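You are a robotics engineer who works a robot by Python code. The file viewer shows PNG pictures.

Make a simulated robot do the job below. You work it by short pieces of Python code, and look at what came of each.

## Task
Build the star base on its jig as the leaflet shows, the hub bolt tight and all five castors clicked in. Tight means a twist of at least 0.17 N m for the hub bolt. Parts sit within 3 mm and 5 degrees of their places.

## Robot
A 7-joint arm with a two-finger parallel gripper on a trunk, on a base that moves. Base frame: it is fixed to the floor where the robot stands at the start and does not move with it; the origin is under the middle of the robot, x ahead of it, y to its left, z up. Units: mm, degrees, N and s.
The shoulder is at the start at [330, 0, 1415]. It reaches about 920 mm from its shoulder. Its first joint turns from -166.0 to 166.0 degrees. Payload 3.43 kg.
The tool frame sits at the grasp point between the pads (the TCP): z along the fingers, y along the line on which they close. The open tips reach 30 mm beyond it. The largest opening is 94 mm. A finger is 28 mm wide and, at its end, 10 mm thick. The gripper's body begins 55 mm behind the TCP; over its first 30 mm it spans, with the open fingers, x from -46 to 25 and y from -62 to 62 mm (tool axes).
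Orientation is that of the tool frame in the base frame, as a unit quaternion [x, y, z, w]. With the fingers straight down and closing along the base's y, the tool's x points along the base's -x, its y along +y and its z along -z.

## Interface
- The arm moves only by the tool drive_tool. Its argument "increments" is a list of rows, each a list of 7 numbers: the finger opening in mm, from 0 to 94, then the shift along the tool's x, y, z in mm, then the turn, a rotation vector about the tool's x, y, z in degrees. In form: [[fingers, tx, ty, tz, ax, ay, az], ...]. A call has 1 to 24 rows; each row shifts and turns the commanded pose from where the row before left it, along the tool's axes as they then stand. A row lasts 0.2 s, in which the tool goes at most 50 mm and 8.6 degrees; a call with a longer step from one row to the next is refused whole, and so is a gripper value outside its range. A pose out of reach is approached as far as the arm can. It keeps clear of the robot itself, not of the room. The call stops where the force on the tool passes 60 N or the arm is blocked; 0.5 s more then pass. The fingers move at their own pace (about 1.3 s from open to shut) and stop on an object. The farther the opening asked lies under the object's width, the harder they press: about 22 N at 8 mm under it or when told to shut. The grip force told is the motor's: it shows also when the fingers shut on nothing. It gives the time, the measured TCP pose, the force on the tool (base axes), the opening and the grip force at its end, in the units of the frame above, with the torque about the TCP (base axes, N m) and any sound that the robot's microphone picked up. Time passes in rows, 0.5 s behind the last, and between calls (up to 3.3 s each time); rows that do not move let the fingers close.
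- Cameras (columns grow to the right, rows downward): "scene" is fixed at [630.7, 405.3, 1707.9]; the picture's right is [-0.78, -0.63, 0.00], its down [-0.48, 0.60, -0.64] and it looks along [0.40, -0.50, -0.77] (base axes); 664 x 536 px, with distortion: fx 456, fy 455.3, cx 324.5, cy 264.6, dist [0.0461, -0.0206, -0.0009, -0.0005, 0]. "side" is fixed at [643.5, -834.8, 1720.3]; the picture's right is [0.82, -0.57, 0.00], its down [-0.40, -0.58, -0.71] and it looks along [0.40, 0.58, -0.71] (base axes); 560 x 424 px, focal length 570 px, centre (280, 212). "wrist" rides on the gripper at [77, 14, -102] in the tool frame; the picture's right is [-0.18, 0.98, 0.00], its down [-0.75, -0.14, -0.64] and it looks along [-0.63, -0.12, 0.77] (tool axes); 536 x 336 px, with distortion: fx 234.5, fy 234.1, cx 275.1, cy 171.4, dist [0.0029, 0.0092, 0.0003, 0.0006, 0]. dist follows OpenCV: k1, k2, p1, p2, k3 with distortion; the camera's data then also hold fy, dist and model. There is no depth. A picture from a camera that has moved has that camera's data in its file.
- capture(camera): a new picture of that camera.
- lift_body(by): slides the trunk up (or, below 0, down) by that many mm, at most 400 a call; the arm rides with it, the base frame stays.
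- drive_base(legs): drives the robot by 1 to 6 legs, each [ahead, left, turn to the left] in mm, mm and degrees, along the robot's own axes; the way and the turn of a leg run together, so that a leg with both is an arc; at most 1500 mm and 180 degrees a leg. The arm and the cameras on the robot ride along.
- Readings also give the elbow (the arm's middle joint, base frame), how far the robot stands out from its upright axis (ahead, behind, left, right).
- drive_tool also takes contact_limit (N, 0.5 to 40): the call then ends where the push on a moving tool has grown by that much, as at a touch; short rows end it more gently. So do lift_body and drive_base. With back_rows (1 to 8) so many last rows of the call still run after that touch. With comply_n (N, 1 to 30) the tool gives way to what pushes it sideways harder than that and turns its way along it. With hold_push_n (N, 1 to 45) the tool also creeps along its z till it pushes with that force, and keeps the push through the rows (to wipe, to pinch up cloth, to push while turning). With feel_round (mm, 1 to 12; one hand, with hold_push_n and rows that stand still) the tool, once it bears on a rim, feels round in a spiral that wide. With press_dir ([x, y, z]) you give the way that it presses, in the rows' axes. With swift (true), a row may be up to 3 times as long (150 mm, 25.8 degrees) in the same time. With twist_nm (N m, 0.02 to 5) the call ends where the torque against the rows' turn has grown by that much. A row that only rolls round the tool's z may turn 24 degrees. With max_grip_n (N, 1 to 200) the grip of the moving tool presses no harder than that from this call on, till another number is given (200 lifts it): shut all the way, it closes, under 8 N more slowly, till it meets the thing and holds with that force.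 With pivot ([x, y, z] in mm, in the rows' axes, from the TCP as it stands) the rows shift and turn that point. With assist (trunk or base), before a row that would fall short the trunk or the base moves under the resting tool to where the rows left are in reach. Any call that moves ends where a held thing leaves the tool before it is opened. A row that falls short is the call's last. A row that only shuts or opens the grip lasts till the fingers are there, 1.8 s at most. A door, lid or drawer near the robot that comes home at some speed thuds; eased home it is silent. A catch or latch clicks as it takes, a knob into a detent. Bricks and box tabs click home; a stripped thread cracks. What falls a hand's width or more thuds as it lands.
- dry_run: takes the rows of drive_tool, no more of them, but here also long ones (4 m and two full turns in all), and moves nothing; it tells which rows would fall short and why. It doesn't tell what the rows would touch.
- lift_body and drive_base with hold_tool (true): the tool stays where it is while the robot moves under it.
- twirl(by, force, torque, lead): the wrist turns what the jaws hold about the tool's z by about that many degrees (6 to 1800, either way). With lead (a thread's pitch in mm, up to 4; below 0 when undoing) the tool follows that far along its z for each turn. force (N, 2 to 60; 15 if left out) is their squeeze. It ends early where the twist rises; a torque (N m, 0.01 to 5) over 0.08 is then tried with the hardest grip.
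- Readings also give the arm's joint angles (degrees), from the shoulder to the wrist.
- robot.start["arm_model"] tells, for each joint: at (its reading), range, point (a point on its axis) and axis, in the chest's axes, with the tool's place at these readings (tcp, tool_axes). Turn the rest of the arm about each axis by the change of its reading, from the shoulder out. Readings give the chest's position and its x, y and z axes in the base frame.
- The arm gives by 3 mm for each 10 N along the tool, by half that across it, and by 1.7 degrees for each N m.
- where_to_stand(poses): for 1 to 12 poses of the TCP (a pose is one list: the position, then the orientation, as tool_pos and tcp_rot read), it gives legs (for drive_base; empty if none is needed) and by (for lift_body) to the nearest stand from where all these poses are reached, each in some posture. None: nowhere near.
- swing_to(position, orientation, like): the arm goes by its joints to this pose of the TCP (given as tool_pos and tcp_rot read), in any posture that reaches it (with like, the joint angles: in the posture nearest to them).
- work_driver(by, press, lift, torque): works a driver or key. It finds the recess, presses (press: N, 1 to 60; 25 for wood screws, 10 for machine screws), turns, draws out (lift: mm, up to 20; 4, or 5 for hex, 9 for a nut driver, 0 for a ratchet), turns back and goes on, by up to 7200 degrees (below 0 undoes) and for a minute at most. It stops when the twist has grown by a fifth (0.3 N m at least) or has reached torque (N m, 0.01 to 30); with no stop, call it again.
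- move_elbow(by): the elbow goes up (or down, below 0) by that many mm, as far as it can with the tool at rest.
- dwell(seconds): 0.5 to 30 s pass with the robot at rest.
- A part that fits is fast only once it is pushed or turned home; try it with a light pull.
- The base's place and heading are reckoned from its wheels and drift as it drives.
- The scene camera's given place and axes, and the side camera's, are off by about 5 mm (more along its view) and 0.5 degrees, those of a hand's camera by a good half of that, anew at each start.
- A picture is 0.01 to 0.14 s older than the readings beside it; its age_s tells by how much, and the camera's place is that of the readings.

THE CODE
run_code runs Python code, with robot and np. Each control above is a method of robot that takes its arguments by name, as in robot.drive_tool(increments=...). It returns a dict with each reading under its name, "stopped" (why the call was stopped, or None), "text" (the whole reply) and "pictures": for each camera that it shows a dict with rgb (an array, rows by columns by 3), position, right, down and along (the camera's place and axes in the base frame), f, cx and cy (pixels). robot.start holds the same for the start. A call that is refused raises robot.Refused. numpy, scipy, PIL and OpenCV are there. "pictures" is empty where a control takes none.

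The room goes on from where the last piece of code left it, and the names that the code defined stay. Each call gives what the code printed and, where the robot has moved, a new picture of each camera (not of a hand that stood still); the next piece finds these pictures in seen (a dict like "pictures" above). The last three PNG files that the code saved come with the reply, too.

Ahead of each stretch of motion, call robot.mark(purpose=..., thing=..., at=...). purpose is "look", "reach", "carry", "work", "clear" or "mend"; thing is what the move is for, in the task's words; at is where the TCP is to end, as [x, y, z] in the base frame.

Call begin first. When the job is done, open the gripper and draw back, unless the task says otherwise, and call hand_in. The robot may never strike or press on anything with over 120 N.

Request:
begin()

```text
The code runs in /workdir/runs/start0.
t: 0.0
tool_pos: [606.3, -302.6, 1046.9]
tcp_rot: [0.0, 1.0, 0.0, 0.0]
ft_force: [0.5, 0.0, 0.7]
wrist_torque: [-0.01, -0.02, -0.02]
gripper_width: 93.9
grasp_force: 0.1
joint angles: [-11.5, 53.2, 84.8, 105.9, -55.1, -103.6, -88.4]
elbow: [628.7, 24.2, 1195.1]
trunk travel left (down, up): [-610.0, 0.0]
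robot x, y, heading: [-1.2, -3.3, 0.2]
stands out: [733.0, 450.0, 347.0, 365.0]
chest position: [330.0, -0.4, 1414.9]
chest axes: [[1.0, 0.0, -0.0002], [0.0, 1.0, 0.0], [0.0002, 0.0, 1.0]]
at 0 s; pictures: scene, wrist, side
```

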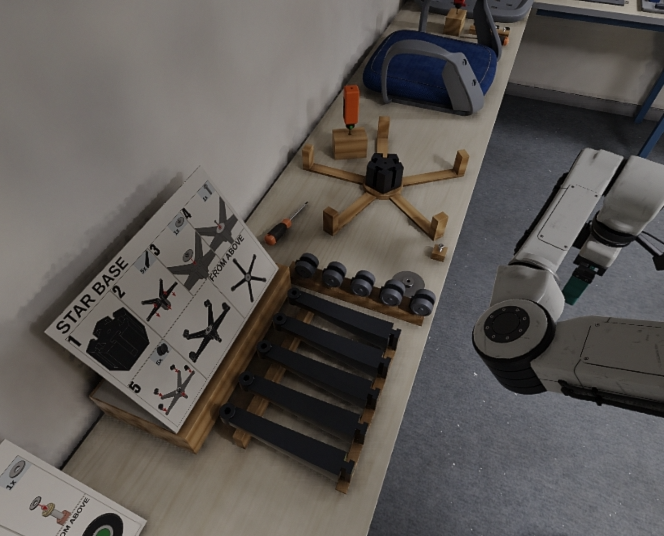

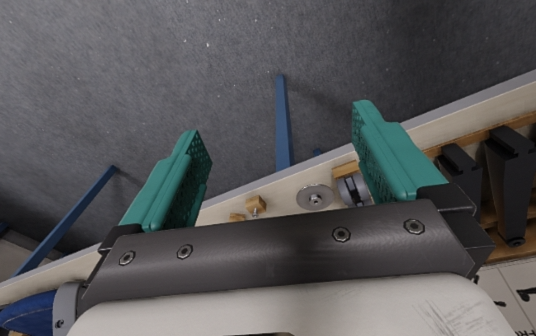

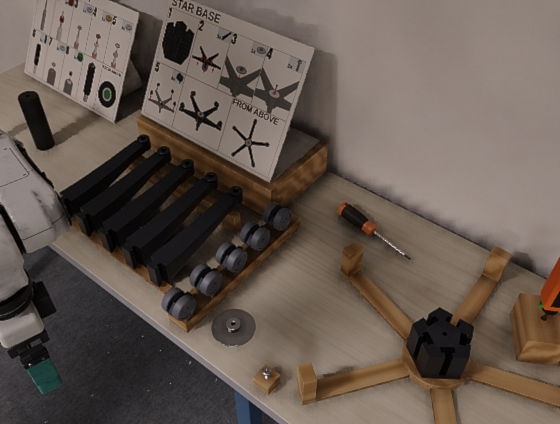

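```python
from PIL import Image
import cv2
print(robot.start.keys())
for k,v in robot.start.items():
    if k not in ('pictures',): print(k, v)
for c,p in robot.start['pictures'].items():
    print(c,{k:(v if k!='rgb' else v.shape) for k,v in p.items()})
def crop(p,box,s,name):
    im=Image.fromarray(p['rgb'] if isinstance(p,dict) else p).crop(box)
    im=im.resize((int(im.width*s),int(im.height*s)),Image.LANCZOS); im.save(name)
P=robot.start['pictures']
crop(P['scene'],(30,150,300,450),4,'a.png')
crop(P['side'],(130,0,330,190),5,'b.png')
crop(P['side'],(330,230,560,424),5,'c.png')
```

```text
dict_keys(['stopped', 'text', 't', 'tool_pos', 'tcp_rot', 'ft_force', 'wrist_torque', 'gripper_width', 'grasp_force', 'joint angles', 'elbow', 'trunk travel left (down, up)', 'robot x, y, heading', 'stands out', 'chest position', 'chest axes', 'pictures', 'arm_model'])
stopped None
text t: 0.0
tool_pos: [606.3, -302.6, 1046.9]
tcp_rot: [0.0, 1.0, 0.0, 0.0]
ft_force: [0.5, 0.0, 0.7]
wrist_torque: [-0.01, -0.02, -0.02]
gripper_width: 93.9
grasp_force: 0.1
joint angles: [-11.5, 53.2, 84.8, 105.9, -55.1, -103.6, -88.4]
elbow: [628.7, 24.2, 1195.1]
trunk travel left (down, up): [-610.0, 0.0]
robot x, y, heading: [-1.2, -3.3, 0.2]
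stands out: [733.0, 450.0, 347.0, 365.0]
chest position: [330.0, -0.4, 1414.9]
chest axes: [[1.0, 0.0, -0.0002], [0.0, 1.0, 0.0], [0.0002, 0.0, 1.0]]
t 0.0
tool_pos [606.3, -302.6, 1046.9]
tcp_rot [0.0, 1.0, 0.0, 0.0]
ft_force [0.5, 0.0, 0.7]
wrist_torque [-0.01, -0.02, -0.02]
gripper_width 93.9
grasp_force 0.1
joint angles [-11.5, 53.2, 84.8, 105.9, -55.1, -103.6, -88.4]
elbow [628.7, 24.2, 1195.1]
trunk travel left (down, up) [-610.0, 0.0]
robot x, y, heading [-1.2, -3.3, 0.2]
stands out [733.0, 450.0, 347.0, 365.0]
chest position [330.0, -0.4, 1414.9]
chest axes [[1.0, 0.0, -0.0002], [0.0, 1.0, 0.0], [0.0002, 0.0, 1.0]]
arm_model {'at': [-11.5, 53.19, 84.75, 105.93, -55.11, -103.59, -88.4], 'range': [[-164.0, 164.0], [-66.0, 124.0], [-147.0, 147.0], [2.0, 147.0], [-164.0, 164.0], [-115.0, 115.0], [-172.0, 172.0]], 'point': [[-0.3, 0.0, 100.3], [-0.3, 0.0, 0.3], [87.1, 17.8, -66.4], [300.3, 23.0, -219.2], [334.1, -83.4, -215.3], [275.6, -302.6, -162.8], [275.6, -302.6, -232.8]], 'axis': [[0.0002, 0.0, -1.0], [0.1994, -0.9799, 0.0001], [0.7847, 0.1596, -0.599], [-0.5663, -0.2086, -0.7974], [0.0273, -0.9716, 0.2349], [-0.9996, -0.0281, -0.0001], [0.0001, 0.0001, -1.0]], 'slides': [False, False, False, False, False, False, False], 'tcp': [275.6, -302.6, -367.8], 'tool_axes': [[-1.0, -0.0001, -0.0001], [-0.0001, 1.0, 0.0001], [0.0001, 0.0001, -1.0]]}
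scene {'position': array([ 630.7,  405.3, 1707.9]), 'right': array([-0.7796, -0.6263,  0.    ]), 'down': array([-0.4815,  0.5993, -0.6395]), 'along': array([ 0.4005, -0.4985, -0.7688]), 'f': 456.0, 'cx': 324.5, 'cy': 264.6, 'fy': 455.3, 'dist': array([ 0.0461, -0.0206, -0.0009, -0.0005,  0.    ]), 'model': 'radial', 'age_s': 0.088, 'rgb': (536, 664, 3)}
wrist {'position': array([ 527.8, -288.7, 1148.7]), 'right': array([0.1834, 0.983 , 0.001 ]), 'down': array([ 0.7544, -0.1413,  0.6409]), 'along': array([ 0.6302, -0.1168, -0.7675]), 'f': 234.5, 'cx': 275.1, 'cy': 171.4, 'fy': 234.1, 'dist': array([0.0029, 0.0092, 0.0003, 0.0006, 0.    ]), 'model': 'radial', 'age_s': 0.03, 'rgb': (336, 536, 3)}
side {'position': array([ 643.5, -834.8, 1720.3]), 'right': array([ 0.8218, -0.5698,  0.    ]), 'down': array([-0.4022, -0.5801, -0.7084]), 'along': array([ 0.4036,  0.5821, -0.7058]), 'f': 570.0, 'cx': 280.0, 'cy': 212.0, 'age_s': 0.061, 'rgb': (424, 560, 3)}
at 0 s; pictures: a.png, b.png, c.png
```

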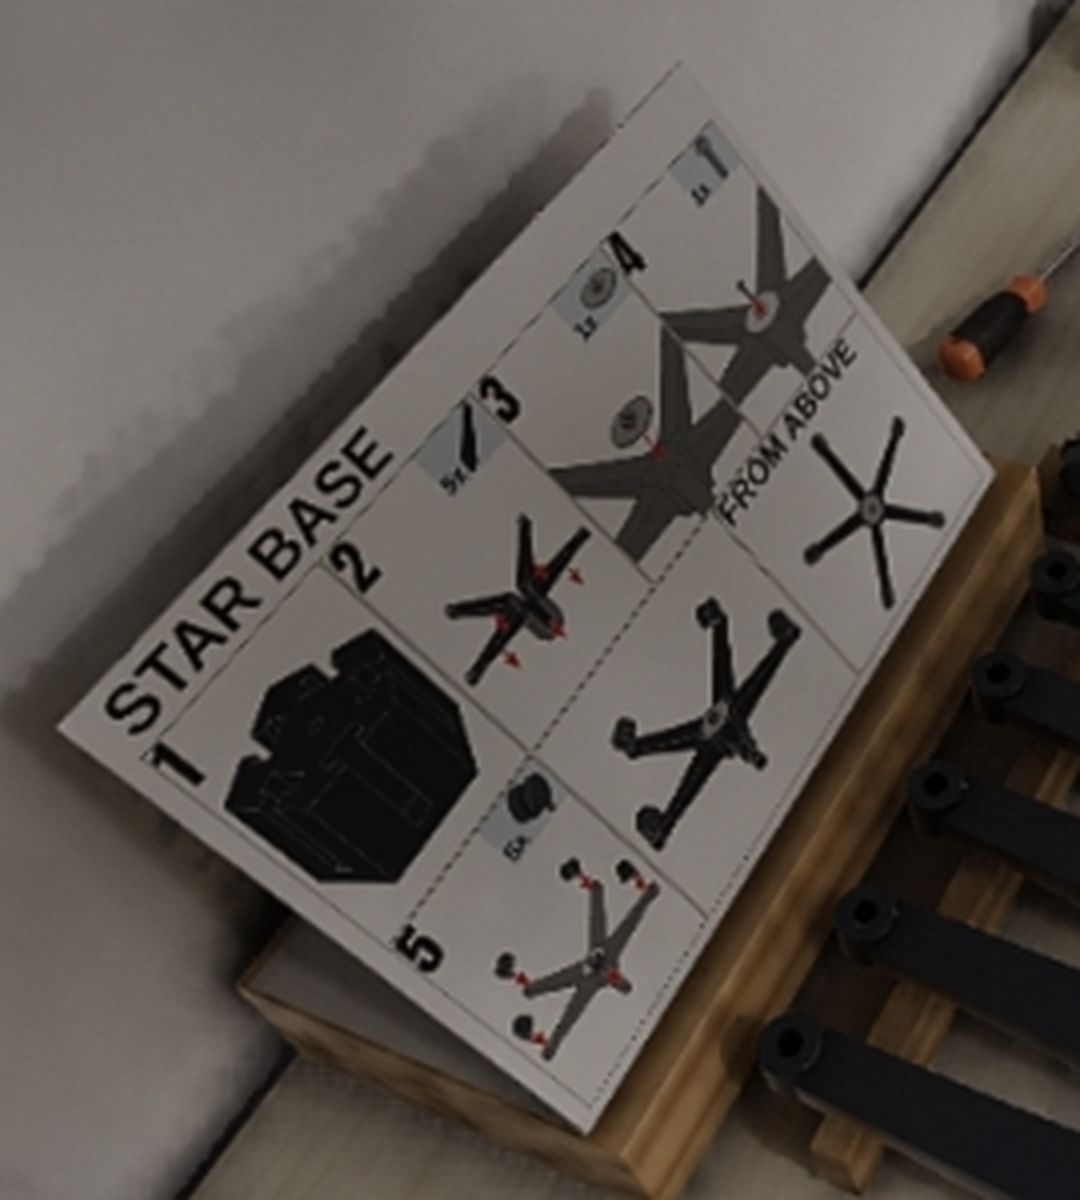

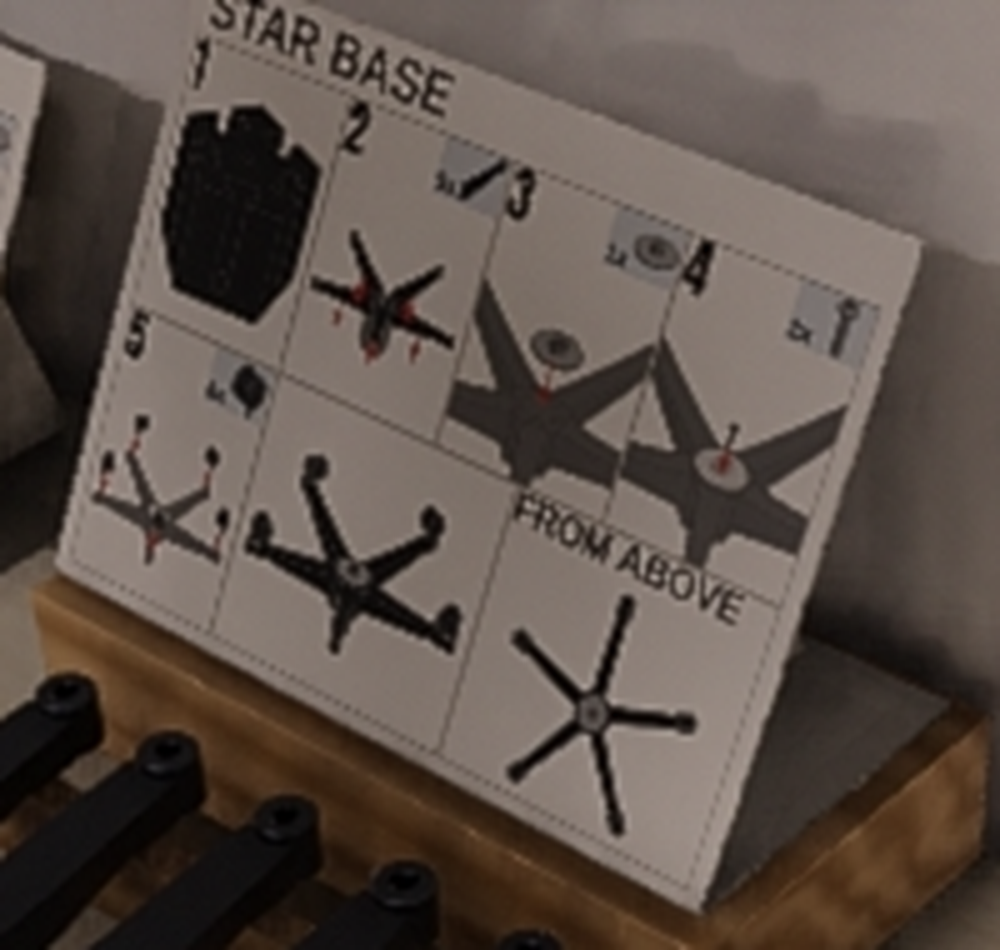

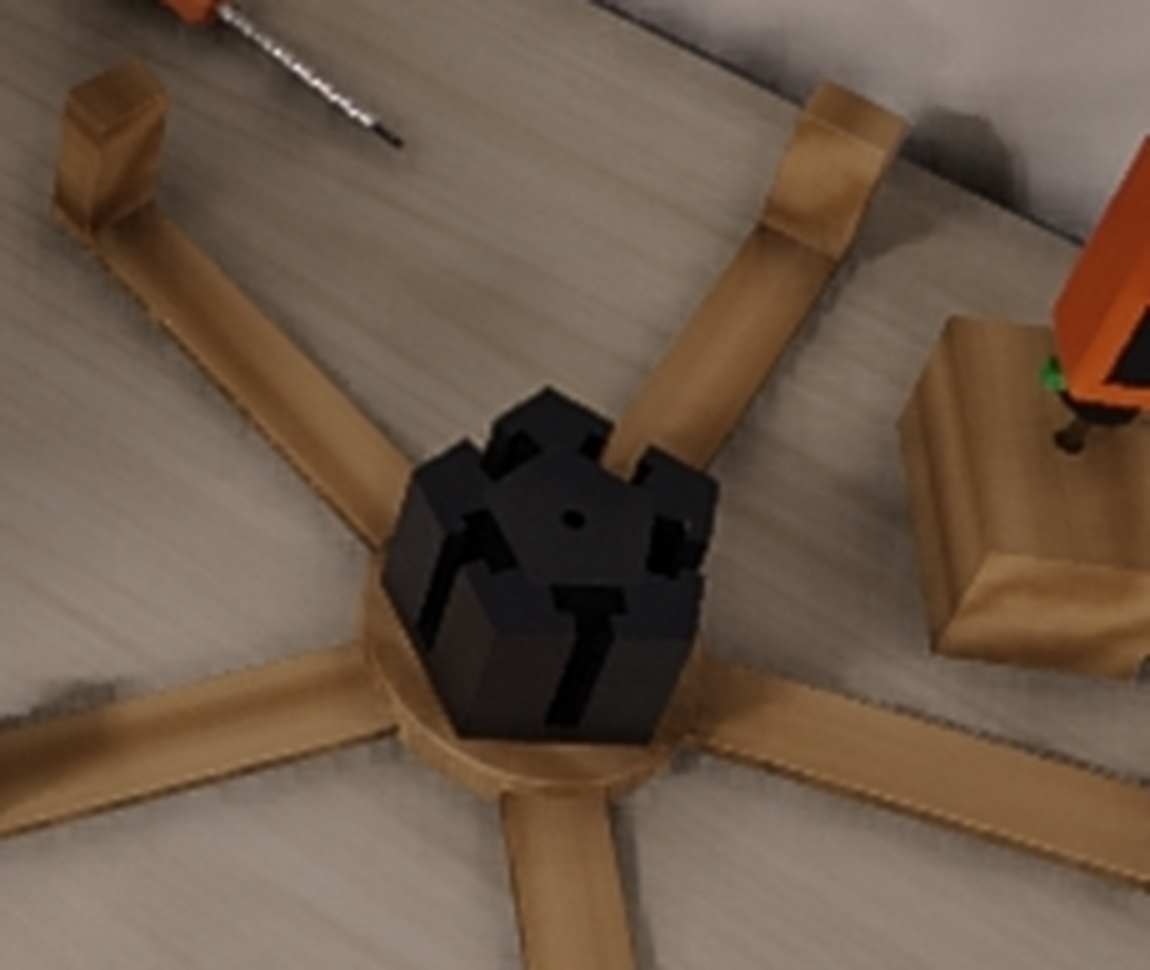

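```python
def gam(rgb,g=0.55):
    return (255*(rgb/255.0)**g).astype(np.uint8)
def avgcap(cam,n=6):
    ps=[robot.capture(camera=cam)['pictures'][cam] for i in range(n)]
    p=dict(ps[-1]); p['rgb']=np.mean([q['rgb'].astype(float) for q in ps],0)
    return p
def crop(p,box,s,name,g=0.6,grid=0):
    a=p['rgb'] if isinstance(p,dict) else p
    a=gam(np.clip(a,0,255),g)
    im=Image.fromarray(a).crop(box)
    im=im.resize((int(im.width*s),int(im.height*s)),Image.BICUBIC)
    if grid:
        from PIL import ImageDraw
        d=ImageDraw.Draw(im)
        for x in range((box[0]//grid+1)*grid,box[2],grid):
            X=(x-box[0]+.5)*s; d.line([X,0,X,8],fill=(255,255,0)); d.text((X+2,8),str(x),fill=(255,255,0))
            for y in range((box[1]//grid+1)*grid,box[3],grid):
                Y=(y-box[1]+.5)*s; d.line([X-1,Y,X+1,Y],fill=(0,255,255))
        for y in range((box[1]//grid+1)*grid,box[3],grid):
            Y=(y-box[1]+.5)*s; d.line([0,Y,8,Y],fill=(255,255,0)); d.text((10,Y-5),str(y),fill=(255,255,0))
    if name: im.save(name)
    return im
S0=avgcap('scene'); D0=avgcap('side'); W0=avgcap('wrist')
print(np.abs(S0['rgb']-P['scene']['rgb']).mean())
crop(S0,(200,235,460,500),4.5,'a.png',grid=20)
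crop(D0,(50,120,310,400),4.5,'b.png',grid=20)
crop(S0,(260,60,480,280),5,'c.png',grid=20)
```

```text
0.6581571934504187
at 0 s; pictures: a.png, b.png, c.png
```

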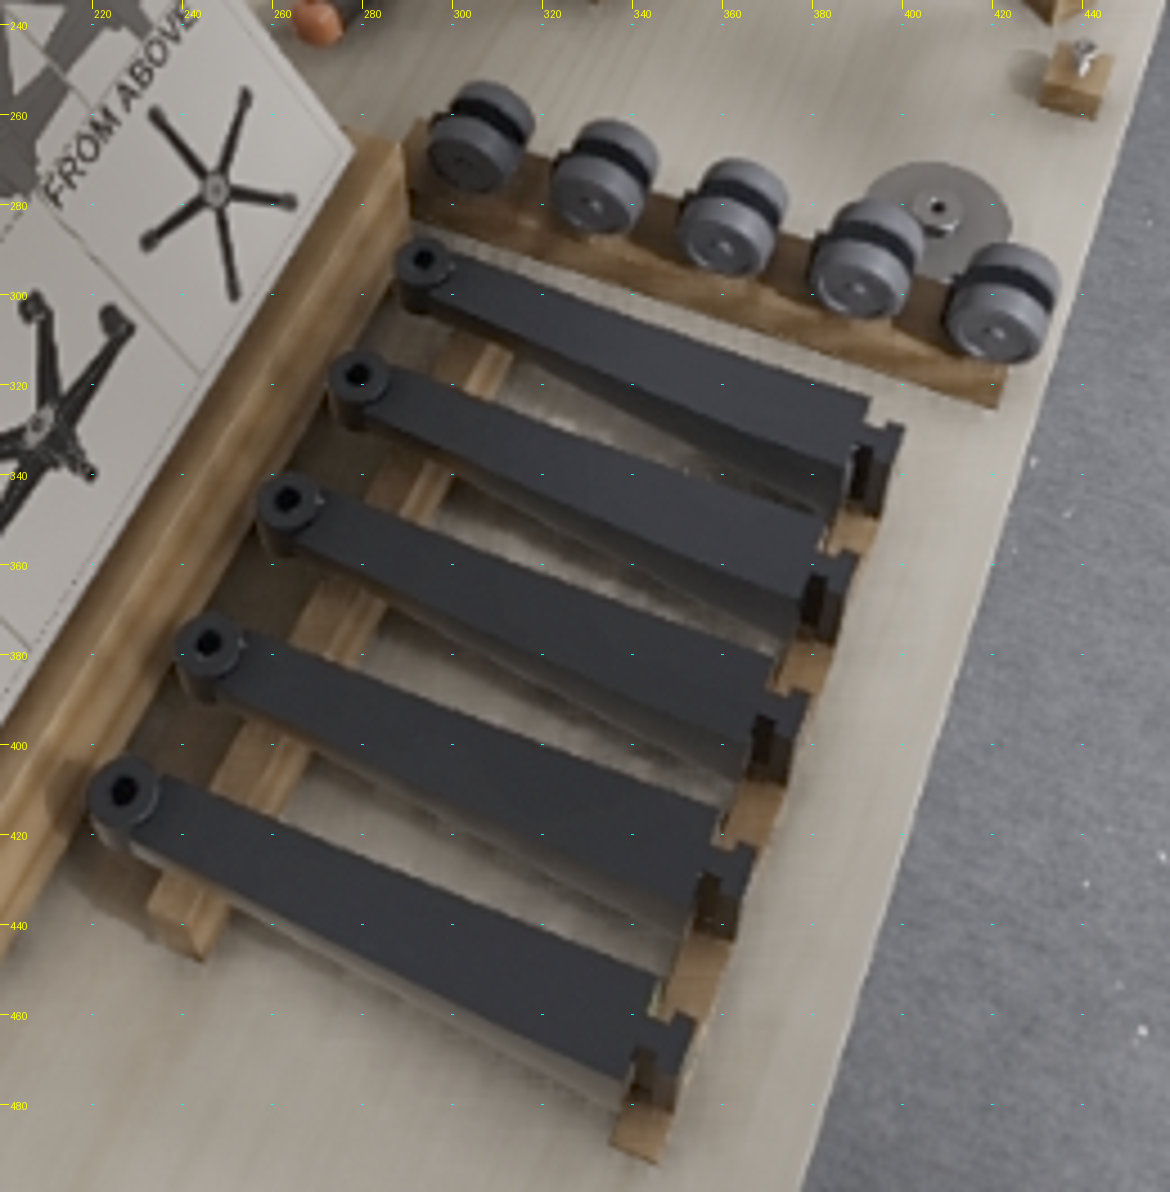

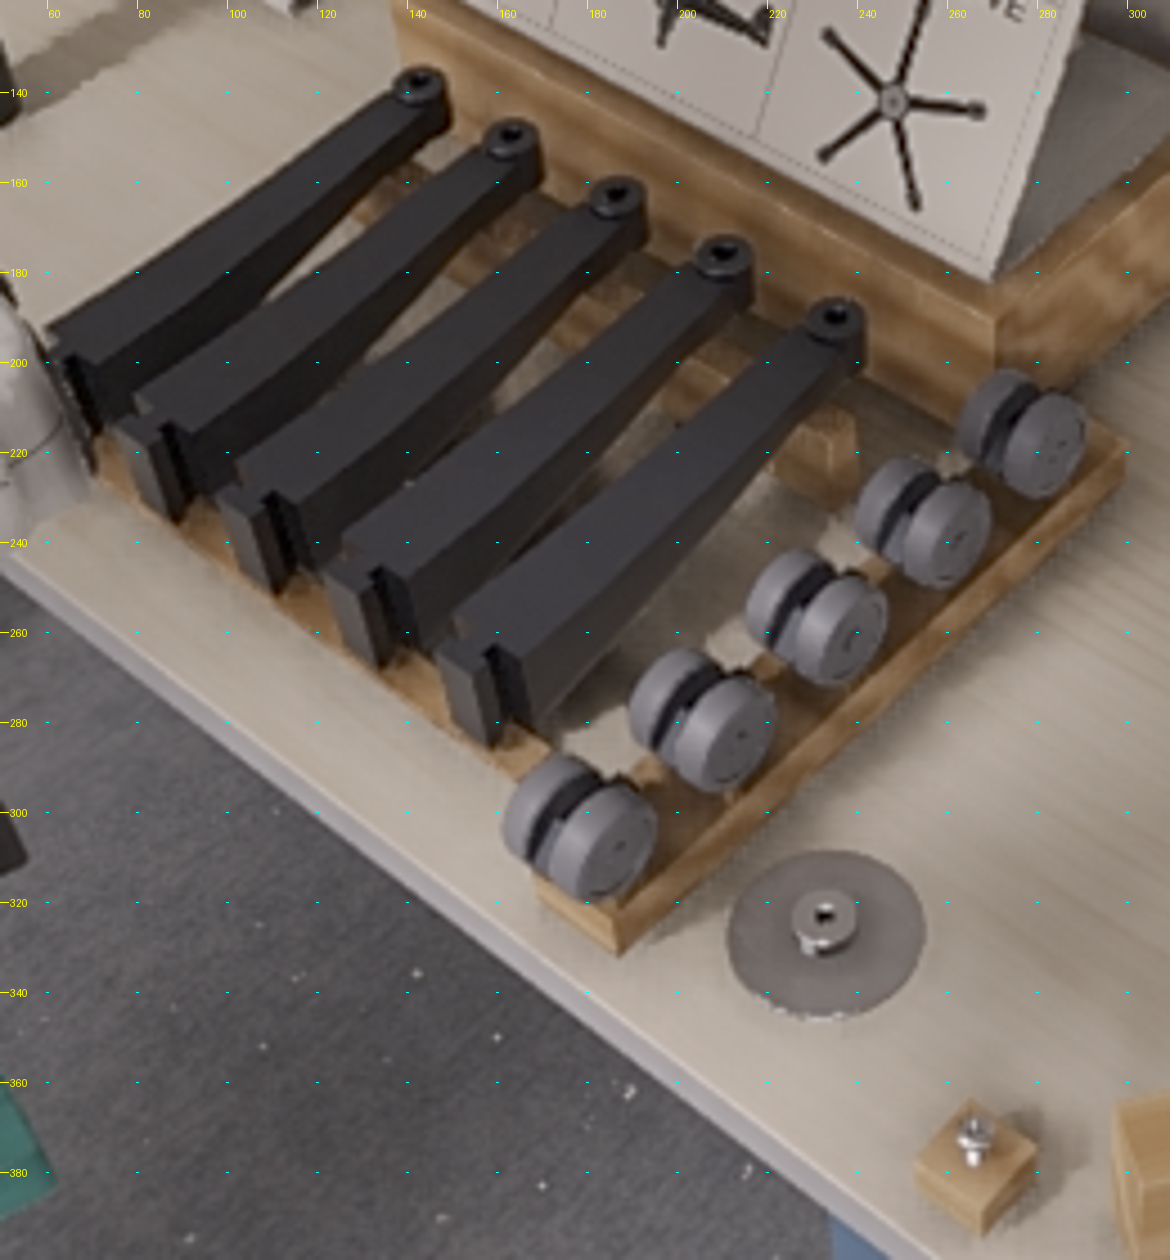

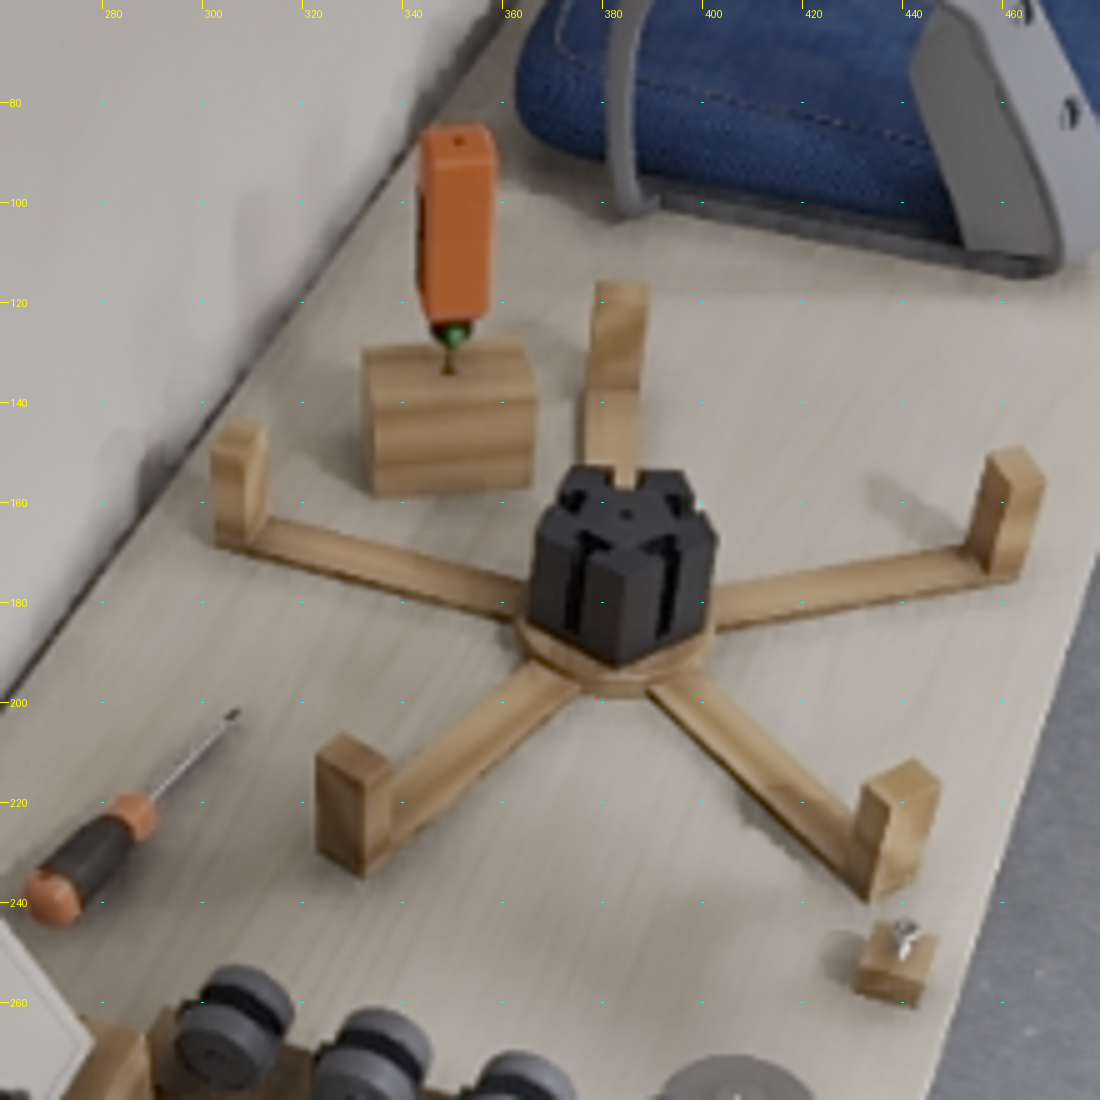

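```python
from scipy.spatial.transform import Rotation as Rot
from scipy.optimize import least_squares
np.set_printoptions(precision=2,suppress=True,linewidth=160)
def Kof(p):
    return np.array([[p['f'],0,p['cx']],[0,p.get('fy',p['f']),p['cy']],[0,0,1.]]), np.array(p.get('dist',np.zeros(5)),float)
def Rof(p):
    M=np.array([p['right'],p['down'],p['along']],float)
    u,s,vt=np.linalg.svd(M); return u@vt
def ray(p,uv):
    K,d=Kof(p); n=cv2.undistortPoints(np.array([[uv]],float),K,d)[0,0]
    v=Rof(p).T@np.array([n[0],n[1],1]); return np.array(p['position'],float),v/np.linalg.norm(v)
def proj(p,X):
    X=np.atleast_2d(np.array(X,float)); K,d=Kof(p)
    C=(X-np.array(p['position']))@Rof(p).T
    return cv2.projectPoints(C,np.zeros(3),np.zeros(3),K,d)[0][:,0]
def onz(p,uv,z):
    o,v=ray(p,uv); return o+v*(z-o[2])/v[2]
def tri(*obs):
    A=np.zeros((3,3));b=np.zeros(3)
    for p,uv in obs:
        o,v=ray(p,uv); M=np.eye(3)-np.outer(v,v);A+=M;b+=M@o
    X=np.linalg.solve(A,b)
    return X,[ (proj(p,X)[0]-uv).round(1).tolist() for p,uv in obs]
def px(box,s,x,y): return np.array([box[0]+x/s-.5,box[1]+y/s-.5])
A=lambda x,y:px((200,235),4.5,x,y)
B=lambda x,y:px((50,120),4.5,x,y)
C=lambda x,y:px((260,60),5,x,y)
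E=lambda x,y:px((330,230),5,x,y)
pts={'sock0':(A(423,260),B(835,317)),'sock1':(A(358,375),B(723,254)),'sock2':(A(288,499),B(617,194)),'sock3':(A(209,642),B(512,135)),'sock4':(A(124,791),B(419,82)),
'plate':(A(938,207),B(825,916)),'bolt':(A(1085,50),B(974,1130)),'hub':(C(627,514),E(574,519)),'sdtip':(C(238,711),E(402,144)),
'drvhole':(C(449,372),E(1070,443)),
'boltblk_bot':(A(1097,120),B(917,1195)),'rackcorner':(A(997,408),B(537,900)),
'T0a':(A(905,428),B(484,675)),'T0b':(A(893,455),B(437,650)),'leg0sh':(A(872,398),B(518,658)),
}
for k,(a,b) in pts.items(): print(k,*tri((S0,a),(D0,b)))
crop(D0,(290,230,560,424),4.5,'a.png',grid=20)
crop(W0,(180,90,536,300),3.5,'b.png',grid=20)
```

```text
sock0 [1076.53  -29.05  875.17] [[-2.3, -2.4], [-2.5, 2.4]]
sock1 [1055.33   42.37  875.03] [[-2.3, -2.4], [-2.4, 2.2]]
sock2 [1033.99  112.95  875.69] [[-2.4, -2.4], [-2.3, 2.0]]
sock3 [1011.38  186.09  876.32] [[-2.5, -2.5], [-2.3, 1.9]]
sock4 [991.03 255.34 876.42] [[-2.5, -2.5], [-2.2, 1.8]]
plate [ 915.19 -274.41  802.  ] [[-2.4, -2.0], [-3.3, 2.6]]
bolt [ 903.2  -406.18  827.74] [[-2.5, -2.0], [-3.8, 3.1]]
hub [1177.82 -547.41  879.51] [[-1.9, -2.3], [-3.6, 3.6]]
sdtip [1308.38 -346.73  795.17] [[-2.0, -2.5], [-3.0, 3.3]]
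drvhole [1359.72 -619.79  859.98] [[-1.6, -2.3], [-3.4, 3.6]]
boltblk_bot [ 881.39 -397.76  788.23] [[-2.4, -1.8], [-3.5, 2.8]]
rackcorner [ 822.37 -188.47  789.71] [[-2.3, -1.8], [-2.9, 2.0]]
T0a [ 841.92 -112.44  849.66] [[-3.4, -2.8], [-4.1, 2.8]]
T0b [833.4  -92.11 855.42] [[-2.2, -1.8], [-2.6, 1.8]]
leg0sh [ 860.3  -114.54  852.87] [[-2.4, -2.0], [-2.9, 2.0]]
at 0 s; pictures: a.png, b.png
```

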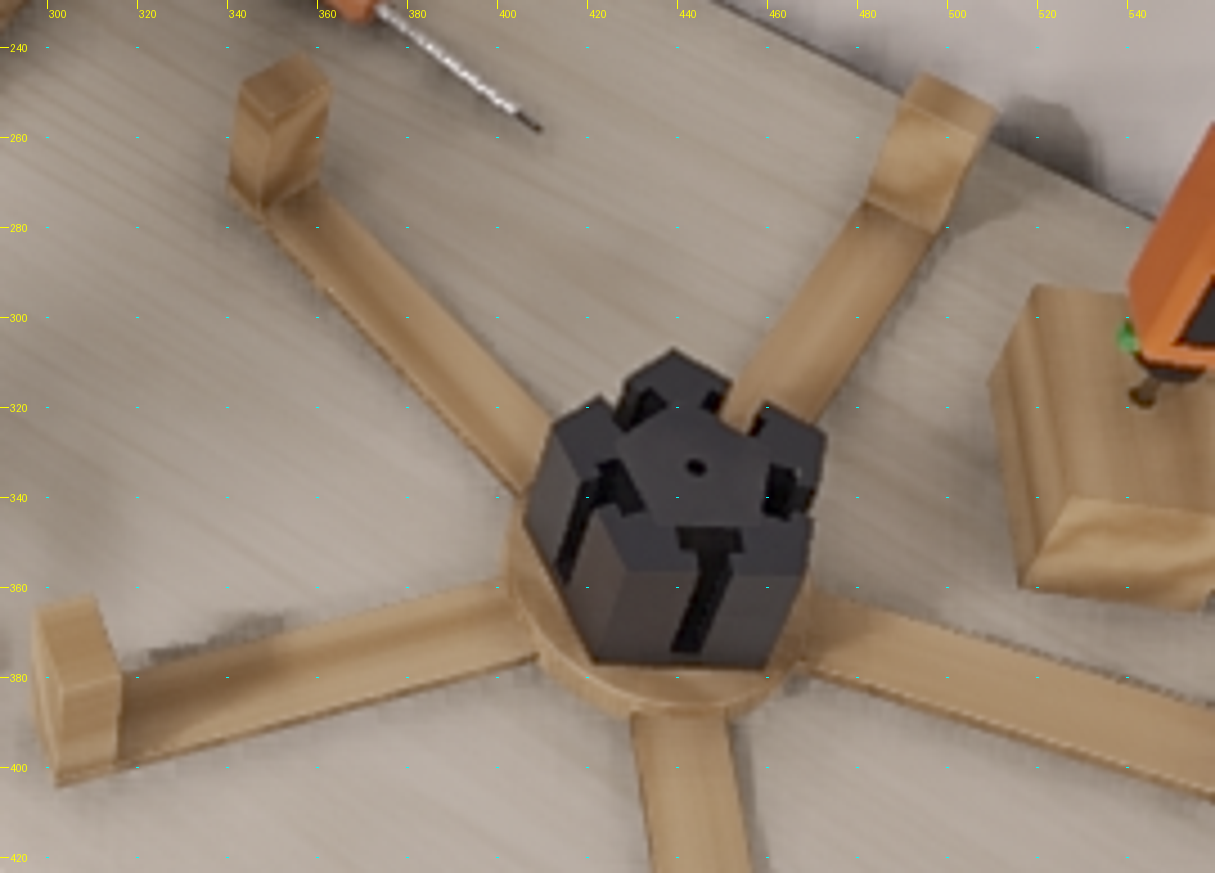

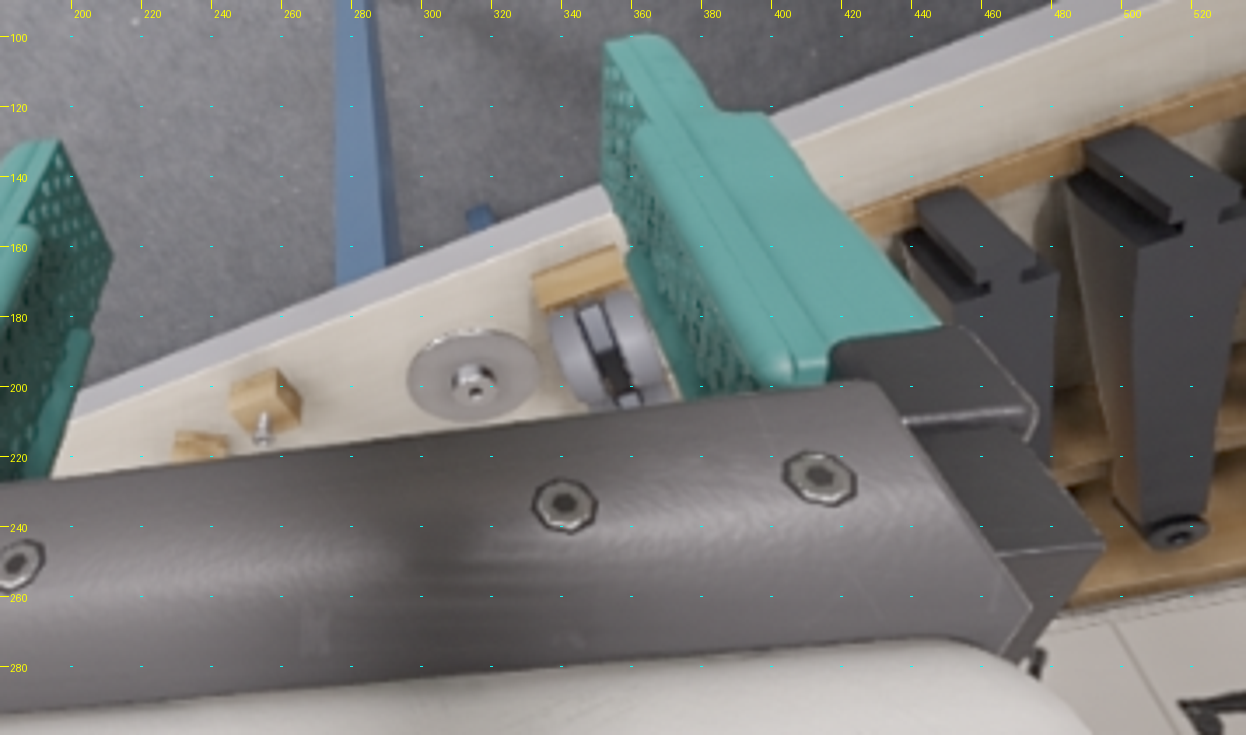

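```python
F=lambda x,y:px((290,230),4.5,x,y)
G=lambda x,y:px((180,90),3.5,x,y)
pts.update({'P1':(C(238,440),F(950,105)),'P5':(C(355,762),F(283,88)),'P4':(C(900,785),F(77,642))})
X={k:tri((S0,a),(D0,b))[0] for k,(a,b) in pts.items()}
for k in ['P1','P5','P4']:
    d=X[k]-X['hub']; print(k,X[k],np.hypot(*d[:2]),np.degrees(np.arctan2(d[1],d[0])))
h=onz(S0,C(627,514),880)
for k,uv in dict(P1=(238,440),P2=(622,292),P3=(1015,468),P4=(900,785),P5=(355,762)).items():
    q=onz(S0,C(*uv),X['P1'][2]); d=q-h; print(k,q,np.hypot(*d[:2]),np.degrees(np.arctan2(d[1],d[0])))
print('edge',onz(S0,A(800,1190),787),onz(S0,A(1168,0),787),onz(S0,(530,10),787))
print('wall',onz(S0,C(0,705),787),onz(S0,C(500,10),787))
print('table leg foot',onz(W0,(280,75),0),onz(W0,(317,150),0),onz(W0,(114,167),0))
print(tri((W0,G(476,391)),(D0,pts['plate'][1]),(S0,pts['plate'][0])))
def Rdown(yaw):
    # yaw = direction (deg) in which the tool's -x points (camera looks that way)
    return Rot.from_euler('z',yaw,degrees=True)*Rot.from_quat([0,1,0,0])
def pose(p,yaw): return list(map(float,p))+list(map(float,Rdown(yaw).as_quat()))
def u(a): return np.array([np.cos(np.radians(a)),np.sin(np.radians(a)),0])
```

```text
P1 [1413.74 -475.9   865.67] 246.52274234360925 16.862965085436464
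P5 [1183.13 -299.21  862.67] 248.25378810161885 88.77397110073558
P4 [ 946.75 -463.95  862.64] 245.6803866902474 160.14074925968492
P1 [1401.33 -469.47  865.67] 245.00100466058197 17.082308359868808
P2 [1308.26 -747.07  865.67] 249.39690960513104 -55.53908414911553
P3 [1019.55 -738.12  865.67] 245.89382449611708 -126.88394348656084
P4 [ 937.08 -458.02  865.67] 244.7085150287462 160.06927253377899
P5 [1171.23 -292.97  865.67] 248.50015145503903 89.05617470974623
edge [685.87 182.55 787.  ] [ 887.93 -509.71  787.  ] [ 1334.77 -2028.83   787.  ]
wall [1415.99 -264.21  787.  ] [ 1679.75 -1130.77   787.  ]
table leg foot [ 888.1  -331.23    0.  ] [1353.92 -189.      0.  ] [ 1249.52 -1448.72     0.  ]
(array([ 914.86, -273.07,  800.62]), [[-0.8, 0.9], [-3.8, 2.6], [-2.7, -1.3]])
at 0 s; pictures: none, as the robot has not moved
```

```python
hub=X['hub'].copy()
ez=np.array([0,0,1.])
ps=[pose(X['sock4']-u(16.7)*190+ez*-15,17),pose(X['sock0']-u(16.7)*190+ez*80,17),pose([1360,-620,1080],-55),pose([903,-406,1050],0),pose([915,-274,820],0)]
for a in [17,89,161,-127,-55]:
    ps.append(pose(hub+u(a)*265+ez*90,17))
r=robot.where_to_stand(poses=ps); print(r['text'])
print({k:v for k,v in r.items() if k not in('text','pictures')})
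AM=robot.start['arm_model']
AP=np.array(AM['point']);AA=np.array(AM['axis']);AA/=np.linalg.norm(AA,axis=1)[:,None];Q0=np.array(AM['at']);RNG=np.array(AM['range'])
print(np.linalg.norm(AP[3]-AP[1]),np.linalg.norm(AP[5]-AP[3]))
def fk(q):
    R=np.eye(3);t=np.zeros(3);js=[]
    for i in range(7):
        js.append(R@AP[i]+t)
        Ri=Rot.from_rotvec(AA[i]*np.radians(q[i]-Q0[i])).as_matrix()
        t=t+R@(AP[i]-Ri@AP[i]);R=R@Ri
    return R@np.array(AM['tcp'])+t,R@np.array(AM['tool_axes']).T,np.array(js)
for q4 in [2,10,20,30,45,60,147]:
    p,R,js=fk([0,0,0,q4,0,0,0]); print(q4,p,js[3],js[5],np.linalg.norm(js[5]-js[1]))
```

```text
legs: None
by: None
{'stopped': None, 'legs': None, 'by': None}
372.9203802422174 331.37050260999393
2 [  18.49  -64.65 -905.64] [  37.35   -0.03 -370.72] [  11.32  -64.62 -700.77] 704.1384043600793
10 [  93.12  -64.65 -903.06] [  37.35   -0.03 -370.72] [  57.51  -64.63 -701.18] 706.8187090290194
20 [ 184.71  -64.65 -885.29] [  37.35   -0.03 -370.72] [ 114.59  -64.63 -692.66] 705.3841019382662
30 [ 271.83  -64.66 -851.88] [  37.35   -0.03 -370.72] [ 169.32  -64.63 -674.35] 698.6453550662882
45 [ 388.38  -64.66 -774.8 ] [  37.35   -0.03 -370.72] [ 243.41  -64.63 -629.85] 678.7196793814699
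60 [ 481.    -64.65 -670.18] [  37.35   -0.03 -370.72] [ 303.46  -64.63 -567.68] 647.3437089757191
147 [359.62 -64.57  56.66] [  37.35   -0.03 -370.72] [ 247.98  -64.58 -115.27] 281.3675107123941
at 0 s; pictures: scene, wrist, side
```

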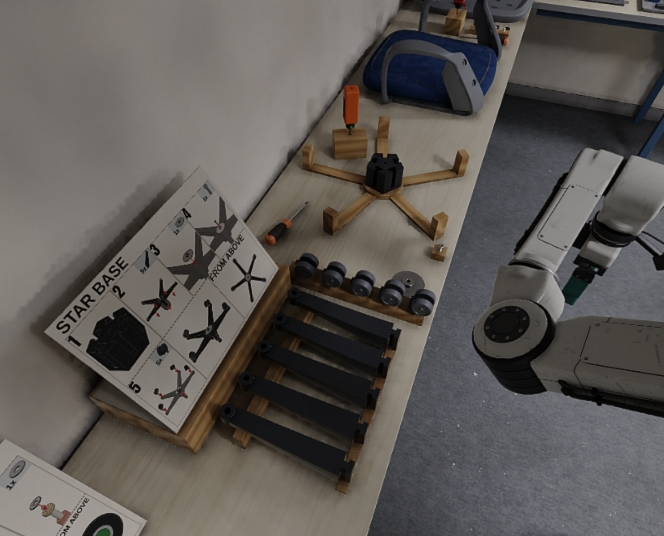

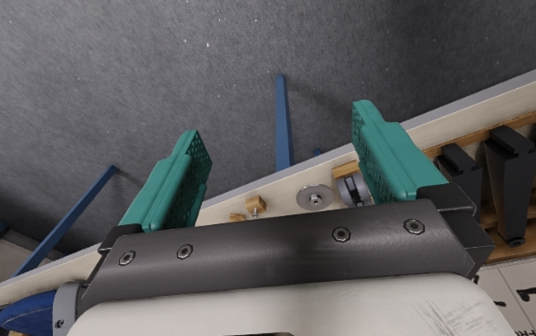

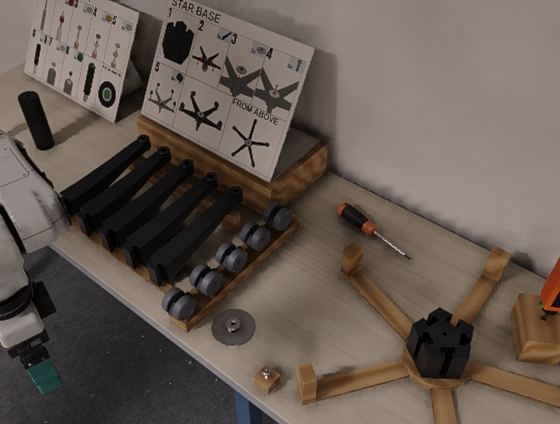

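```python
TA=16.7
def ab(p): return np.array([np.dot(p[:2],u(TA)[:2]),np.dot(p[:2],u(TA+90)[:2])])
def xy(a,b,z=0): return u(TA)*a+u(TA+90)*b+ez*z
def wts(ps,name):
    r=robot.where_to_stand(poses=ps)
    s=''
    if r['legs'] is not None:
        p=np.zeros(3);h=0
        for l in r['legs']:
            p=p+u(h+l[2]/2)*l[0]+u(h+l[2]/2+90)*l[1];h+=l[2]
        s=f"base ab {ab(p)} shoulder ab {ab(p+u(h)*330)} h {h}"
    print(name,r['legs'],r['by'],s)
rack=[pose(X['sock%d'%i]-u(16.7)*185+ez*-20,17) for i in (0,4)]
ins=[pose(hub+u(a)*90+ez*10,a) for a in [17,89,161,-127,-55]]
cas=[pose(hub+u(a)*265+ez*70,17) for a in [17,89,161,-127,-55]]
crack=[pose(xy(760,-410,850),17),pose(xy(1030,-410,850),17)]
drv=[pose([1360,-620,1080],-55),pose([1360,-620,1000],-55),pose([903,-406,1050],0),pose([915,-274,820],0),pose(hub+ez*230,0)]
wts(rack,'rack');wts(ins,'ins');wts(rack+ins,'rack+ins');wts(cas,'cas');wts(cas+crack,'cas+crack');wts(drv,'drv');wts(drv+cas+crack,'drv+cas');wts(rack+ins+drv,'legs+drv')
for a in [1100,1150,1200,1230,1260,1300,1350]:
    wts([pose(xy(a,-862,950),17)],a)
```

```text
rack [[75.0, 0.0, 0.0]] -100.0 base ab [ 71.84 -21.55] shoulder ab [ 387.92 -116.38] h 0.0
ins [[450.0, -375.0, 0.0]] -100.0 base ab [ 323.26 -488.5 ] shoulder ab [ 639.34 -583.32] h 0.0
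rack+ins [[450.0, -300.0, 0.0]] -200.0 base ab [ 344.81 -416.66] shoulder ab [ 660.89 -511.49] h 0.0
cas [[600.0, -600.0, 0.0]] 0.0 base ab [ 402.28 -747.11] shoulder ab [ 718.36 -841.94] h 0.0
cas+crack [[600.0, -450.0, 0.0], [0.0, 0.0, -15.0]] 0.0 base ab [ 445.38 -603.44] shoulder ab [ 726.15 -776.84] h -15.0
drv [[525.0, -600.0, 0.0]] 0.0 base ab [ 330.44 -725.56] shoulder ab [ 646.52 -820.39] h 0.0
drv+cas [[600.0, -600.0, 0.0]] 0.0 base ab [ 402.28 -747.11] shoulder ab [ 718.36 -841.94] h 0.0
legs+drv [[600.0, -150.0, 0.0], [0.0, 0.0, -15.0]] 0.0 base ab [ 531.59 -316.09] shoulder ab [ 812.36 -489.5 ] h -15.0
1100 [[525.0, -300.0, 0.0]] 0.0 base ab [ 416.65 -438.21] shoulder ab [ 732.73 -533.04] h 0.0
1150 [[525.0, -375.0, 0.0]] 0.0 base ab [ 395.1  -510.05] shoulder ab [ 711.18 -604.88] h 0.0
1200 [[525.0, -375.0, 0.0]] -100.0 base ab [ 395.1  -510.05] shoulder ab [ 711.18 -604.88] h 0.0
1230 [[600.0, -450.0, 0.0]] 0.0 base ab [ 445.38 -603.44] shoulder ab [ 761.46 -698.27] h 0.0
1260 [[600.0, -450.0, 0.0]] -100.0 base ab [ 445.38 -603.44] shoulder ab [ 761.46 -698.27] h 0.0
1300 [[600.0, -450.0, 0.0]] -200.0 base ab [ 445.38 -603.44] shoulder ab [ 761.46 -698.27] h 0.0
1350 [[675.0, -600.0, 0.0]] -200.0 base ab [ 474.11 -768.66] shoulder ab [ 790.2  -863.49] h 0.0
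at 0 s; pictures: scene, wrist, side
```

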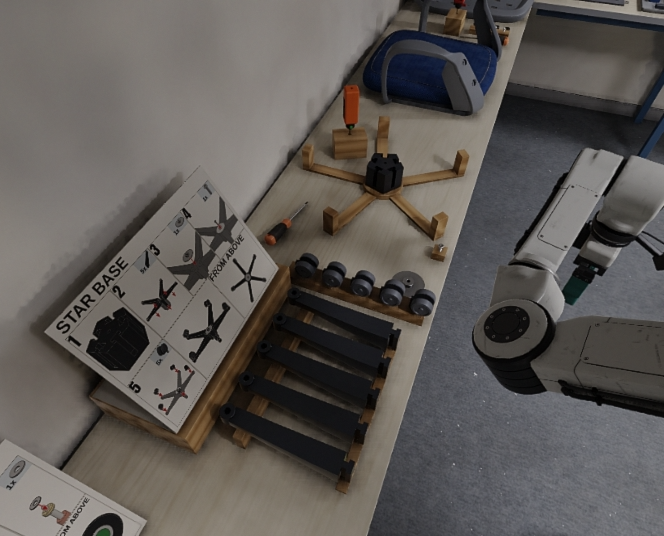

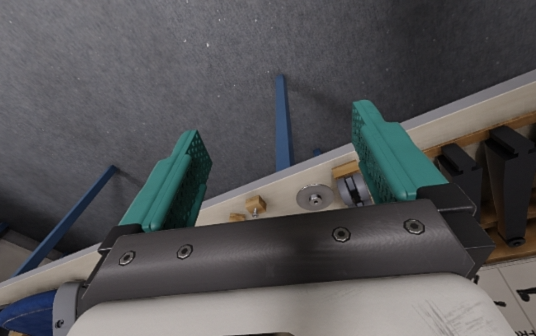

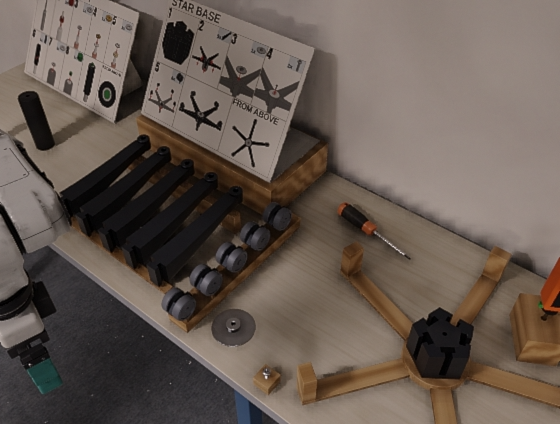

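```python
for a in [1400,1450,1500,1550,1600]:
    wts([pose(xy(a,-570,1100),17)],a)
print(onz(S0,(663,535),0),onz(S0,(663,535),300),onz(D0,(0,423),0),onz(D0,(0,423),300))
```

```text
1400 [[675.0, 0.0, 0.0]] 0.0 base ab [ 646.53 -193.97] shoulder ab [ 962.61 -288.8 ] h 0.0
1450 [[675.0, 0.0, 0.0]] 0.0 base ab [ 646.53 -193.97] shoulder ab [ 962.61 -288.8 ] h 0.0
1500 [[675.0, -75.0, 0.0]] -100.0 base ab [ 624.98 -265.81] shoulder ab [ 941.06 -360.63] h 0.0
1550 [[675.0, -75.0, 0.0]] -100.0 base ab [ 624.98 -265.81] shoulder ab [ 941.06 -360.63] h 0.0
1600 [[900.0, -675.0, 0.0], [0.0, 0.0, 30.0]] -100.0 base ab [ 668.07 -905.15] shoulder ab [ 989.22 -829.24] h 30.0
[ -36.59 -500.43    0.  ] [  80.63 -341.33  300.  ] [378.82 315.48   0.  ] [424.98 114.89 300.  ]
at 0 s; pictures: scene, wrist, side
```

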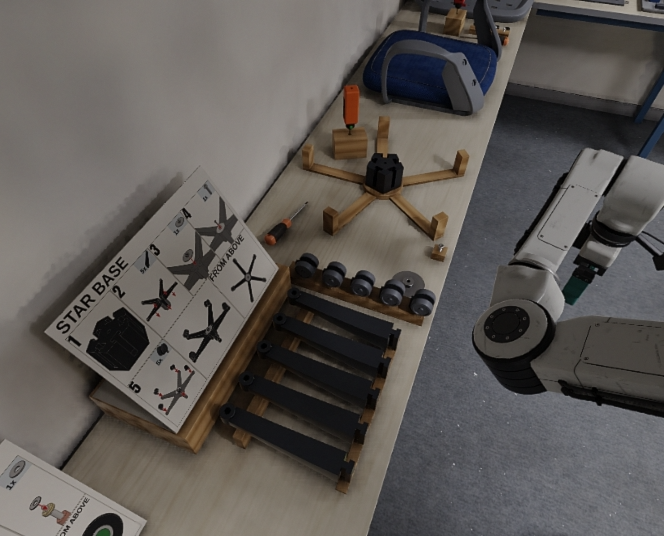

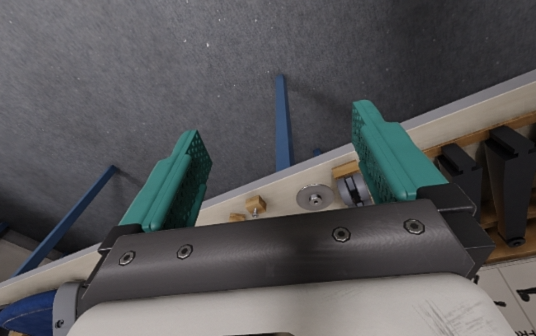

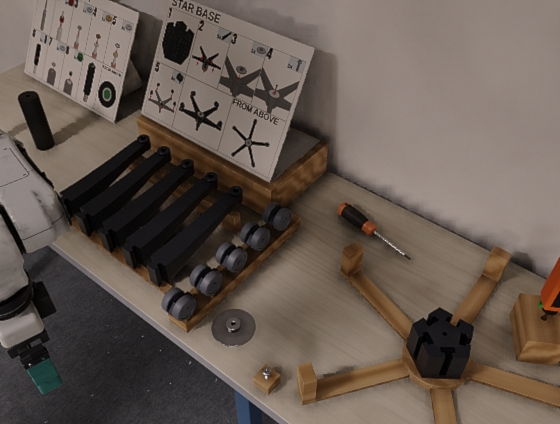

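```python
def leg_for(d,th):
    t=np.radians(th)
    M=np.eye(2) if abs(t)<1e-6 else np.array([[np.sin(t)/t,-(1-np.cos(t))/t],[(1-np.cos(t))/t,np.sin(t)/t]])
    return list(map(float,np.linalg.solve(M,d[:2])))+[float(th)]
L=leg_for(xy(310,-540),16.7);print(L)
robot.mark(purpose='reach',thing='legs of the star base',at=xy(916,-843,1047).tolist())
r=robot.drive_base(legs=[L]);print(r['text'])
last=r
```

```text
[386.49911778867295, -490.99376450817306, 16.7]
t: 4.0
tool_pos: [1122.9, -565.5, 1047.2]
tcp_rot: [-0.141, 0.99, 0.0, 0.0]
ft_force: [0.1, -0.2, -0.3]
wrist_torque: [0.01, 0.02, 0.01]
gripper_width: 93.9
grasp_force: 0.0
joint angles: [-11.5, 53.2, 84.8, 105.9, -55.1, -103.6, -88.4]
elbow: [1058.3, -246.9, 1194.9]
trunk travel left (down, up): [-610.0, 0.0]
robot x, y, heading: [454.7, -443.0, 16.2]
stands out: [733.0, 450.0, 347.0, 365.0]
chest position: [774.6, -352.7, 1414.5]
chest axes: [[0.9602, 0.2792, -0.0002], [-0.2792, 0.9602, 0.0001], [0.0003, 0.0, 1.0]]
at 4 s; pictures: scene, wrist, side
```

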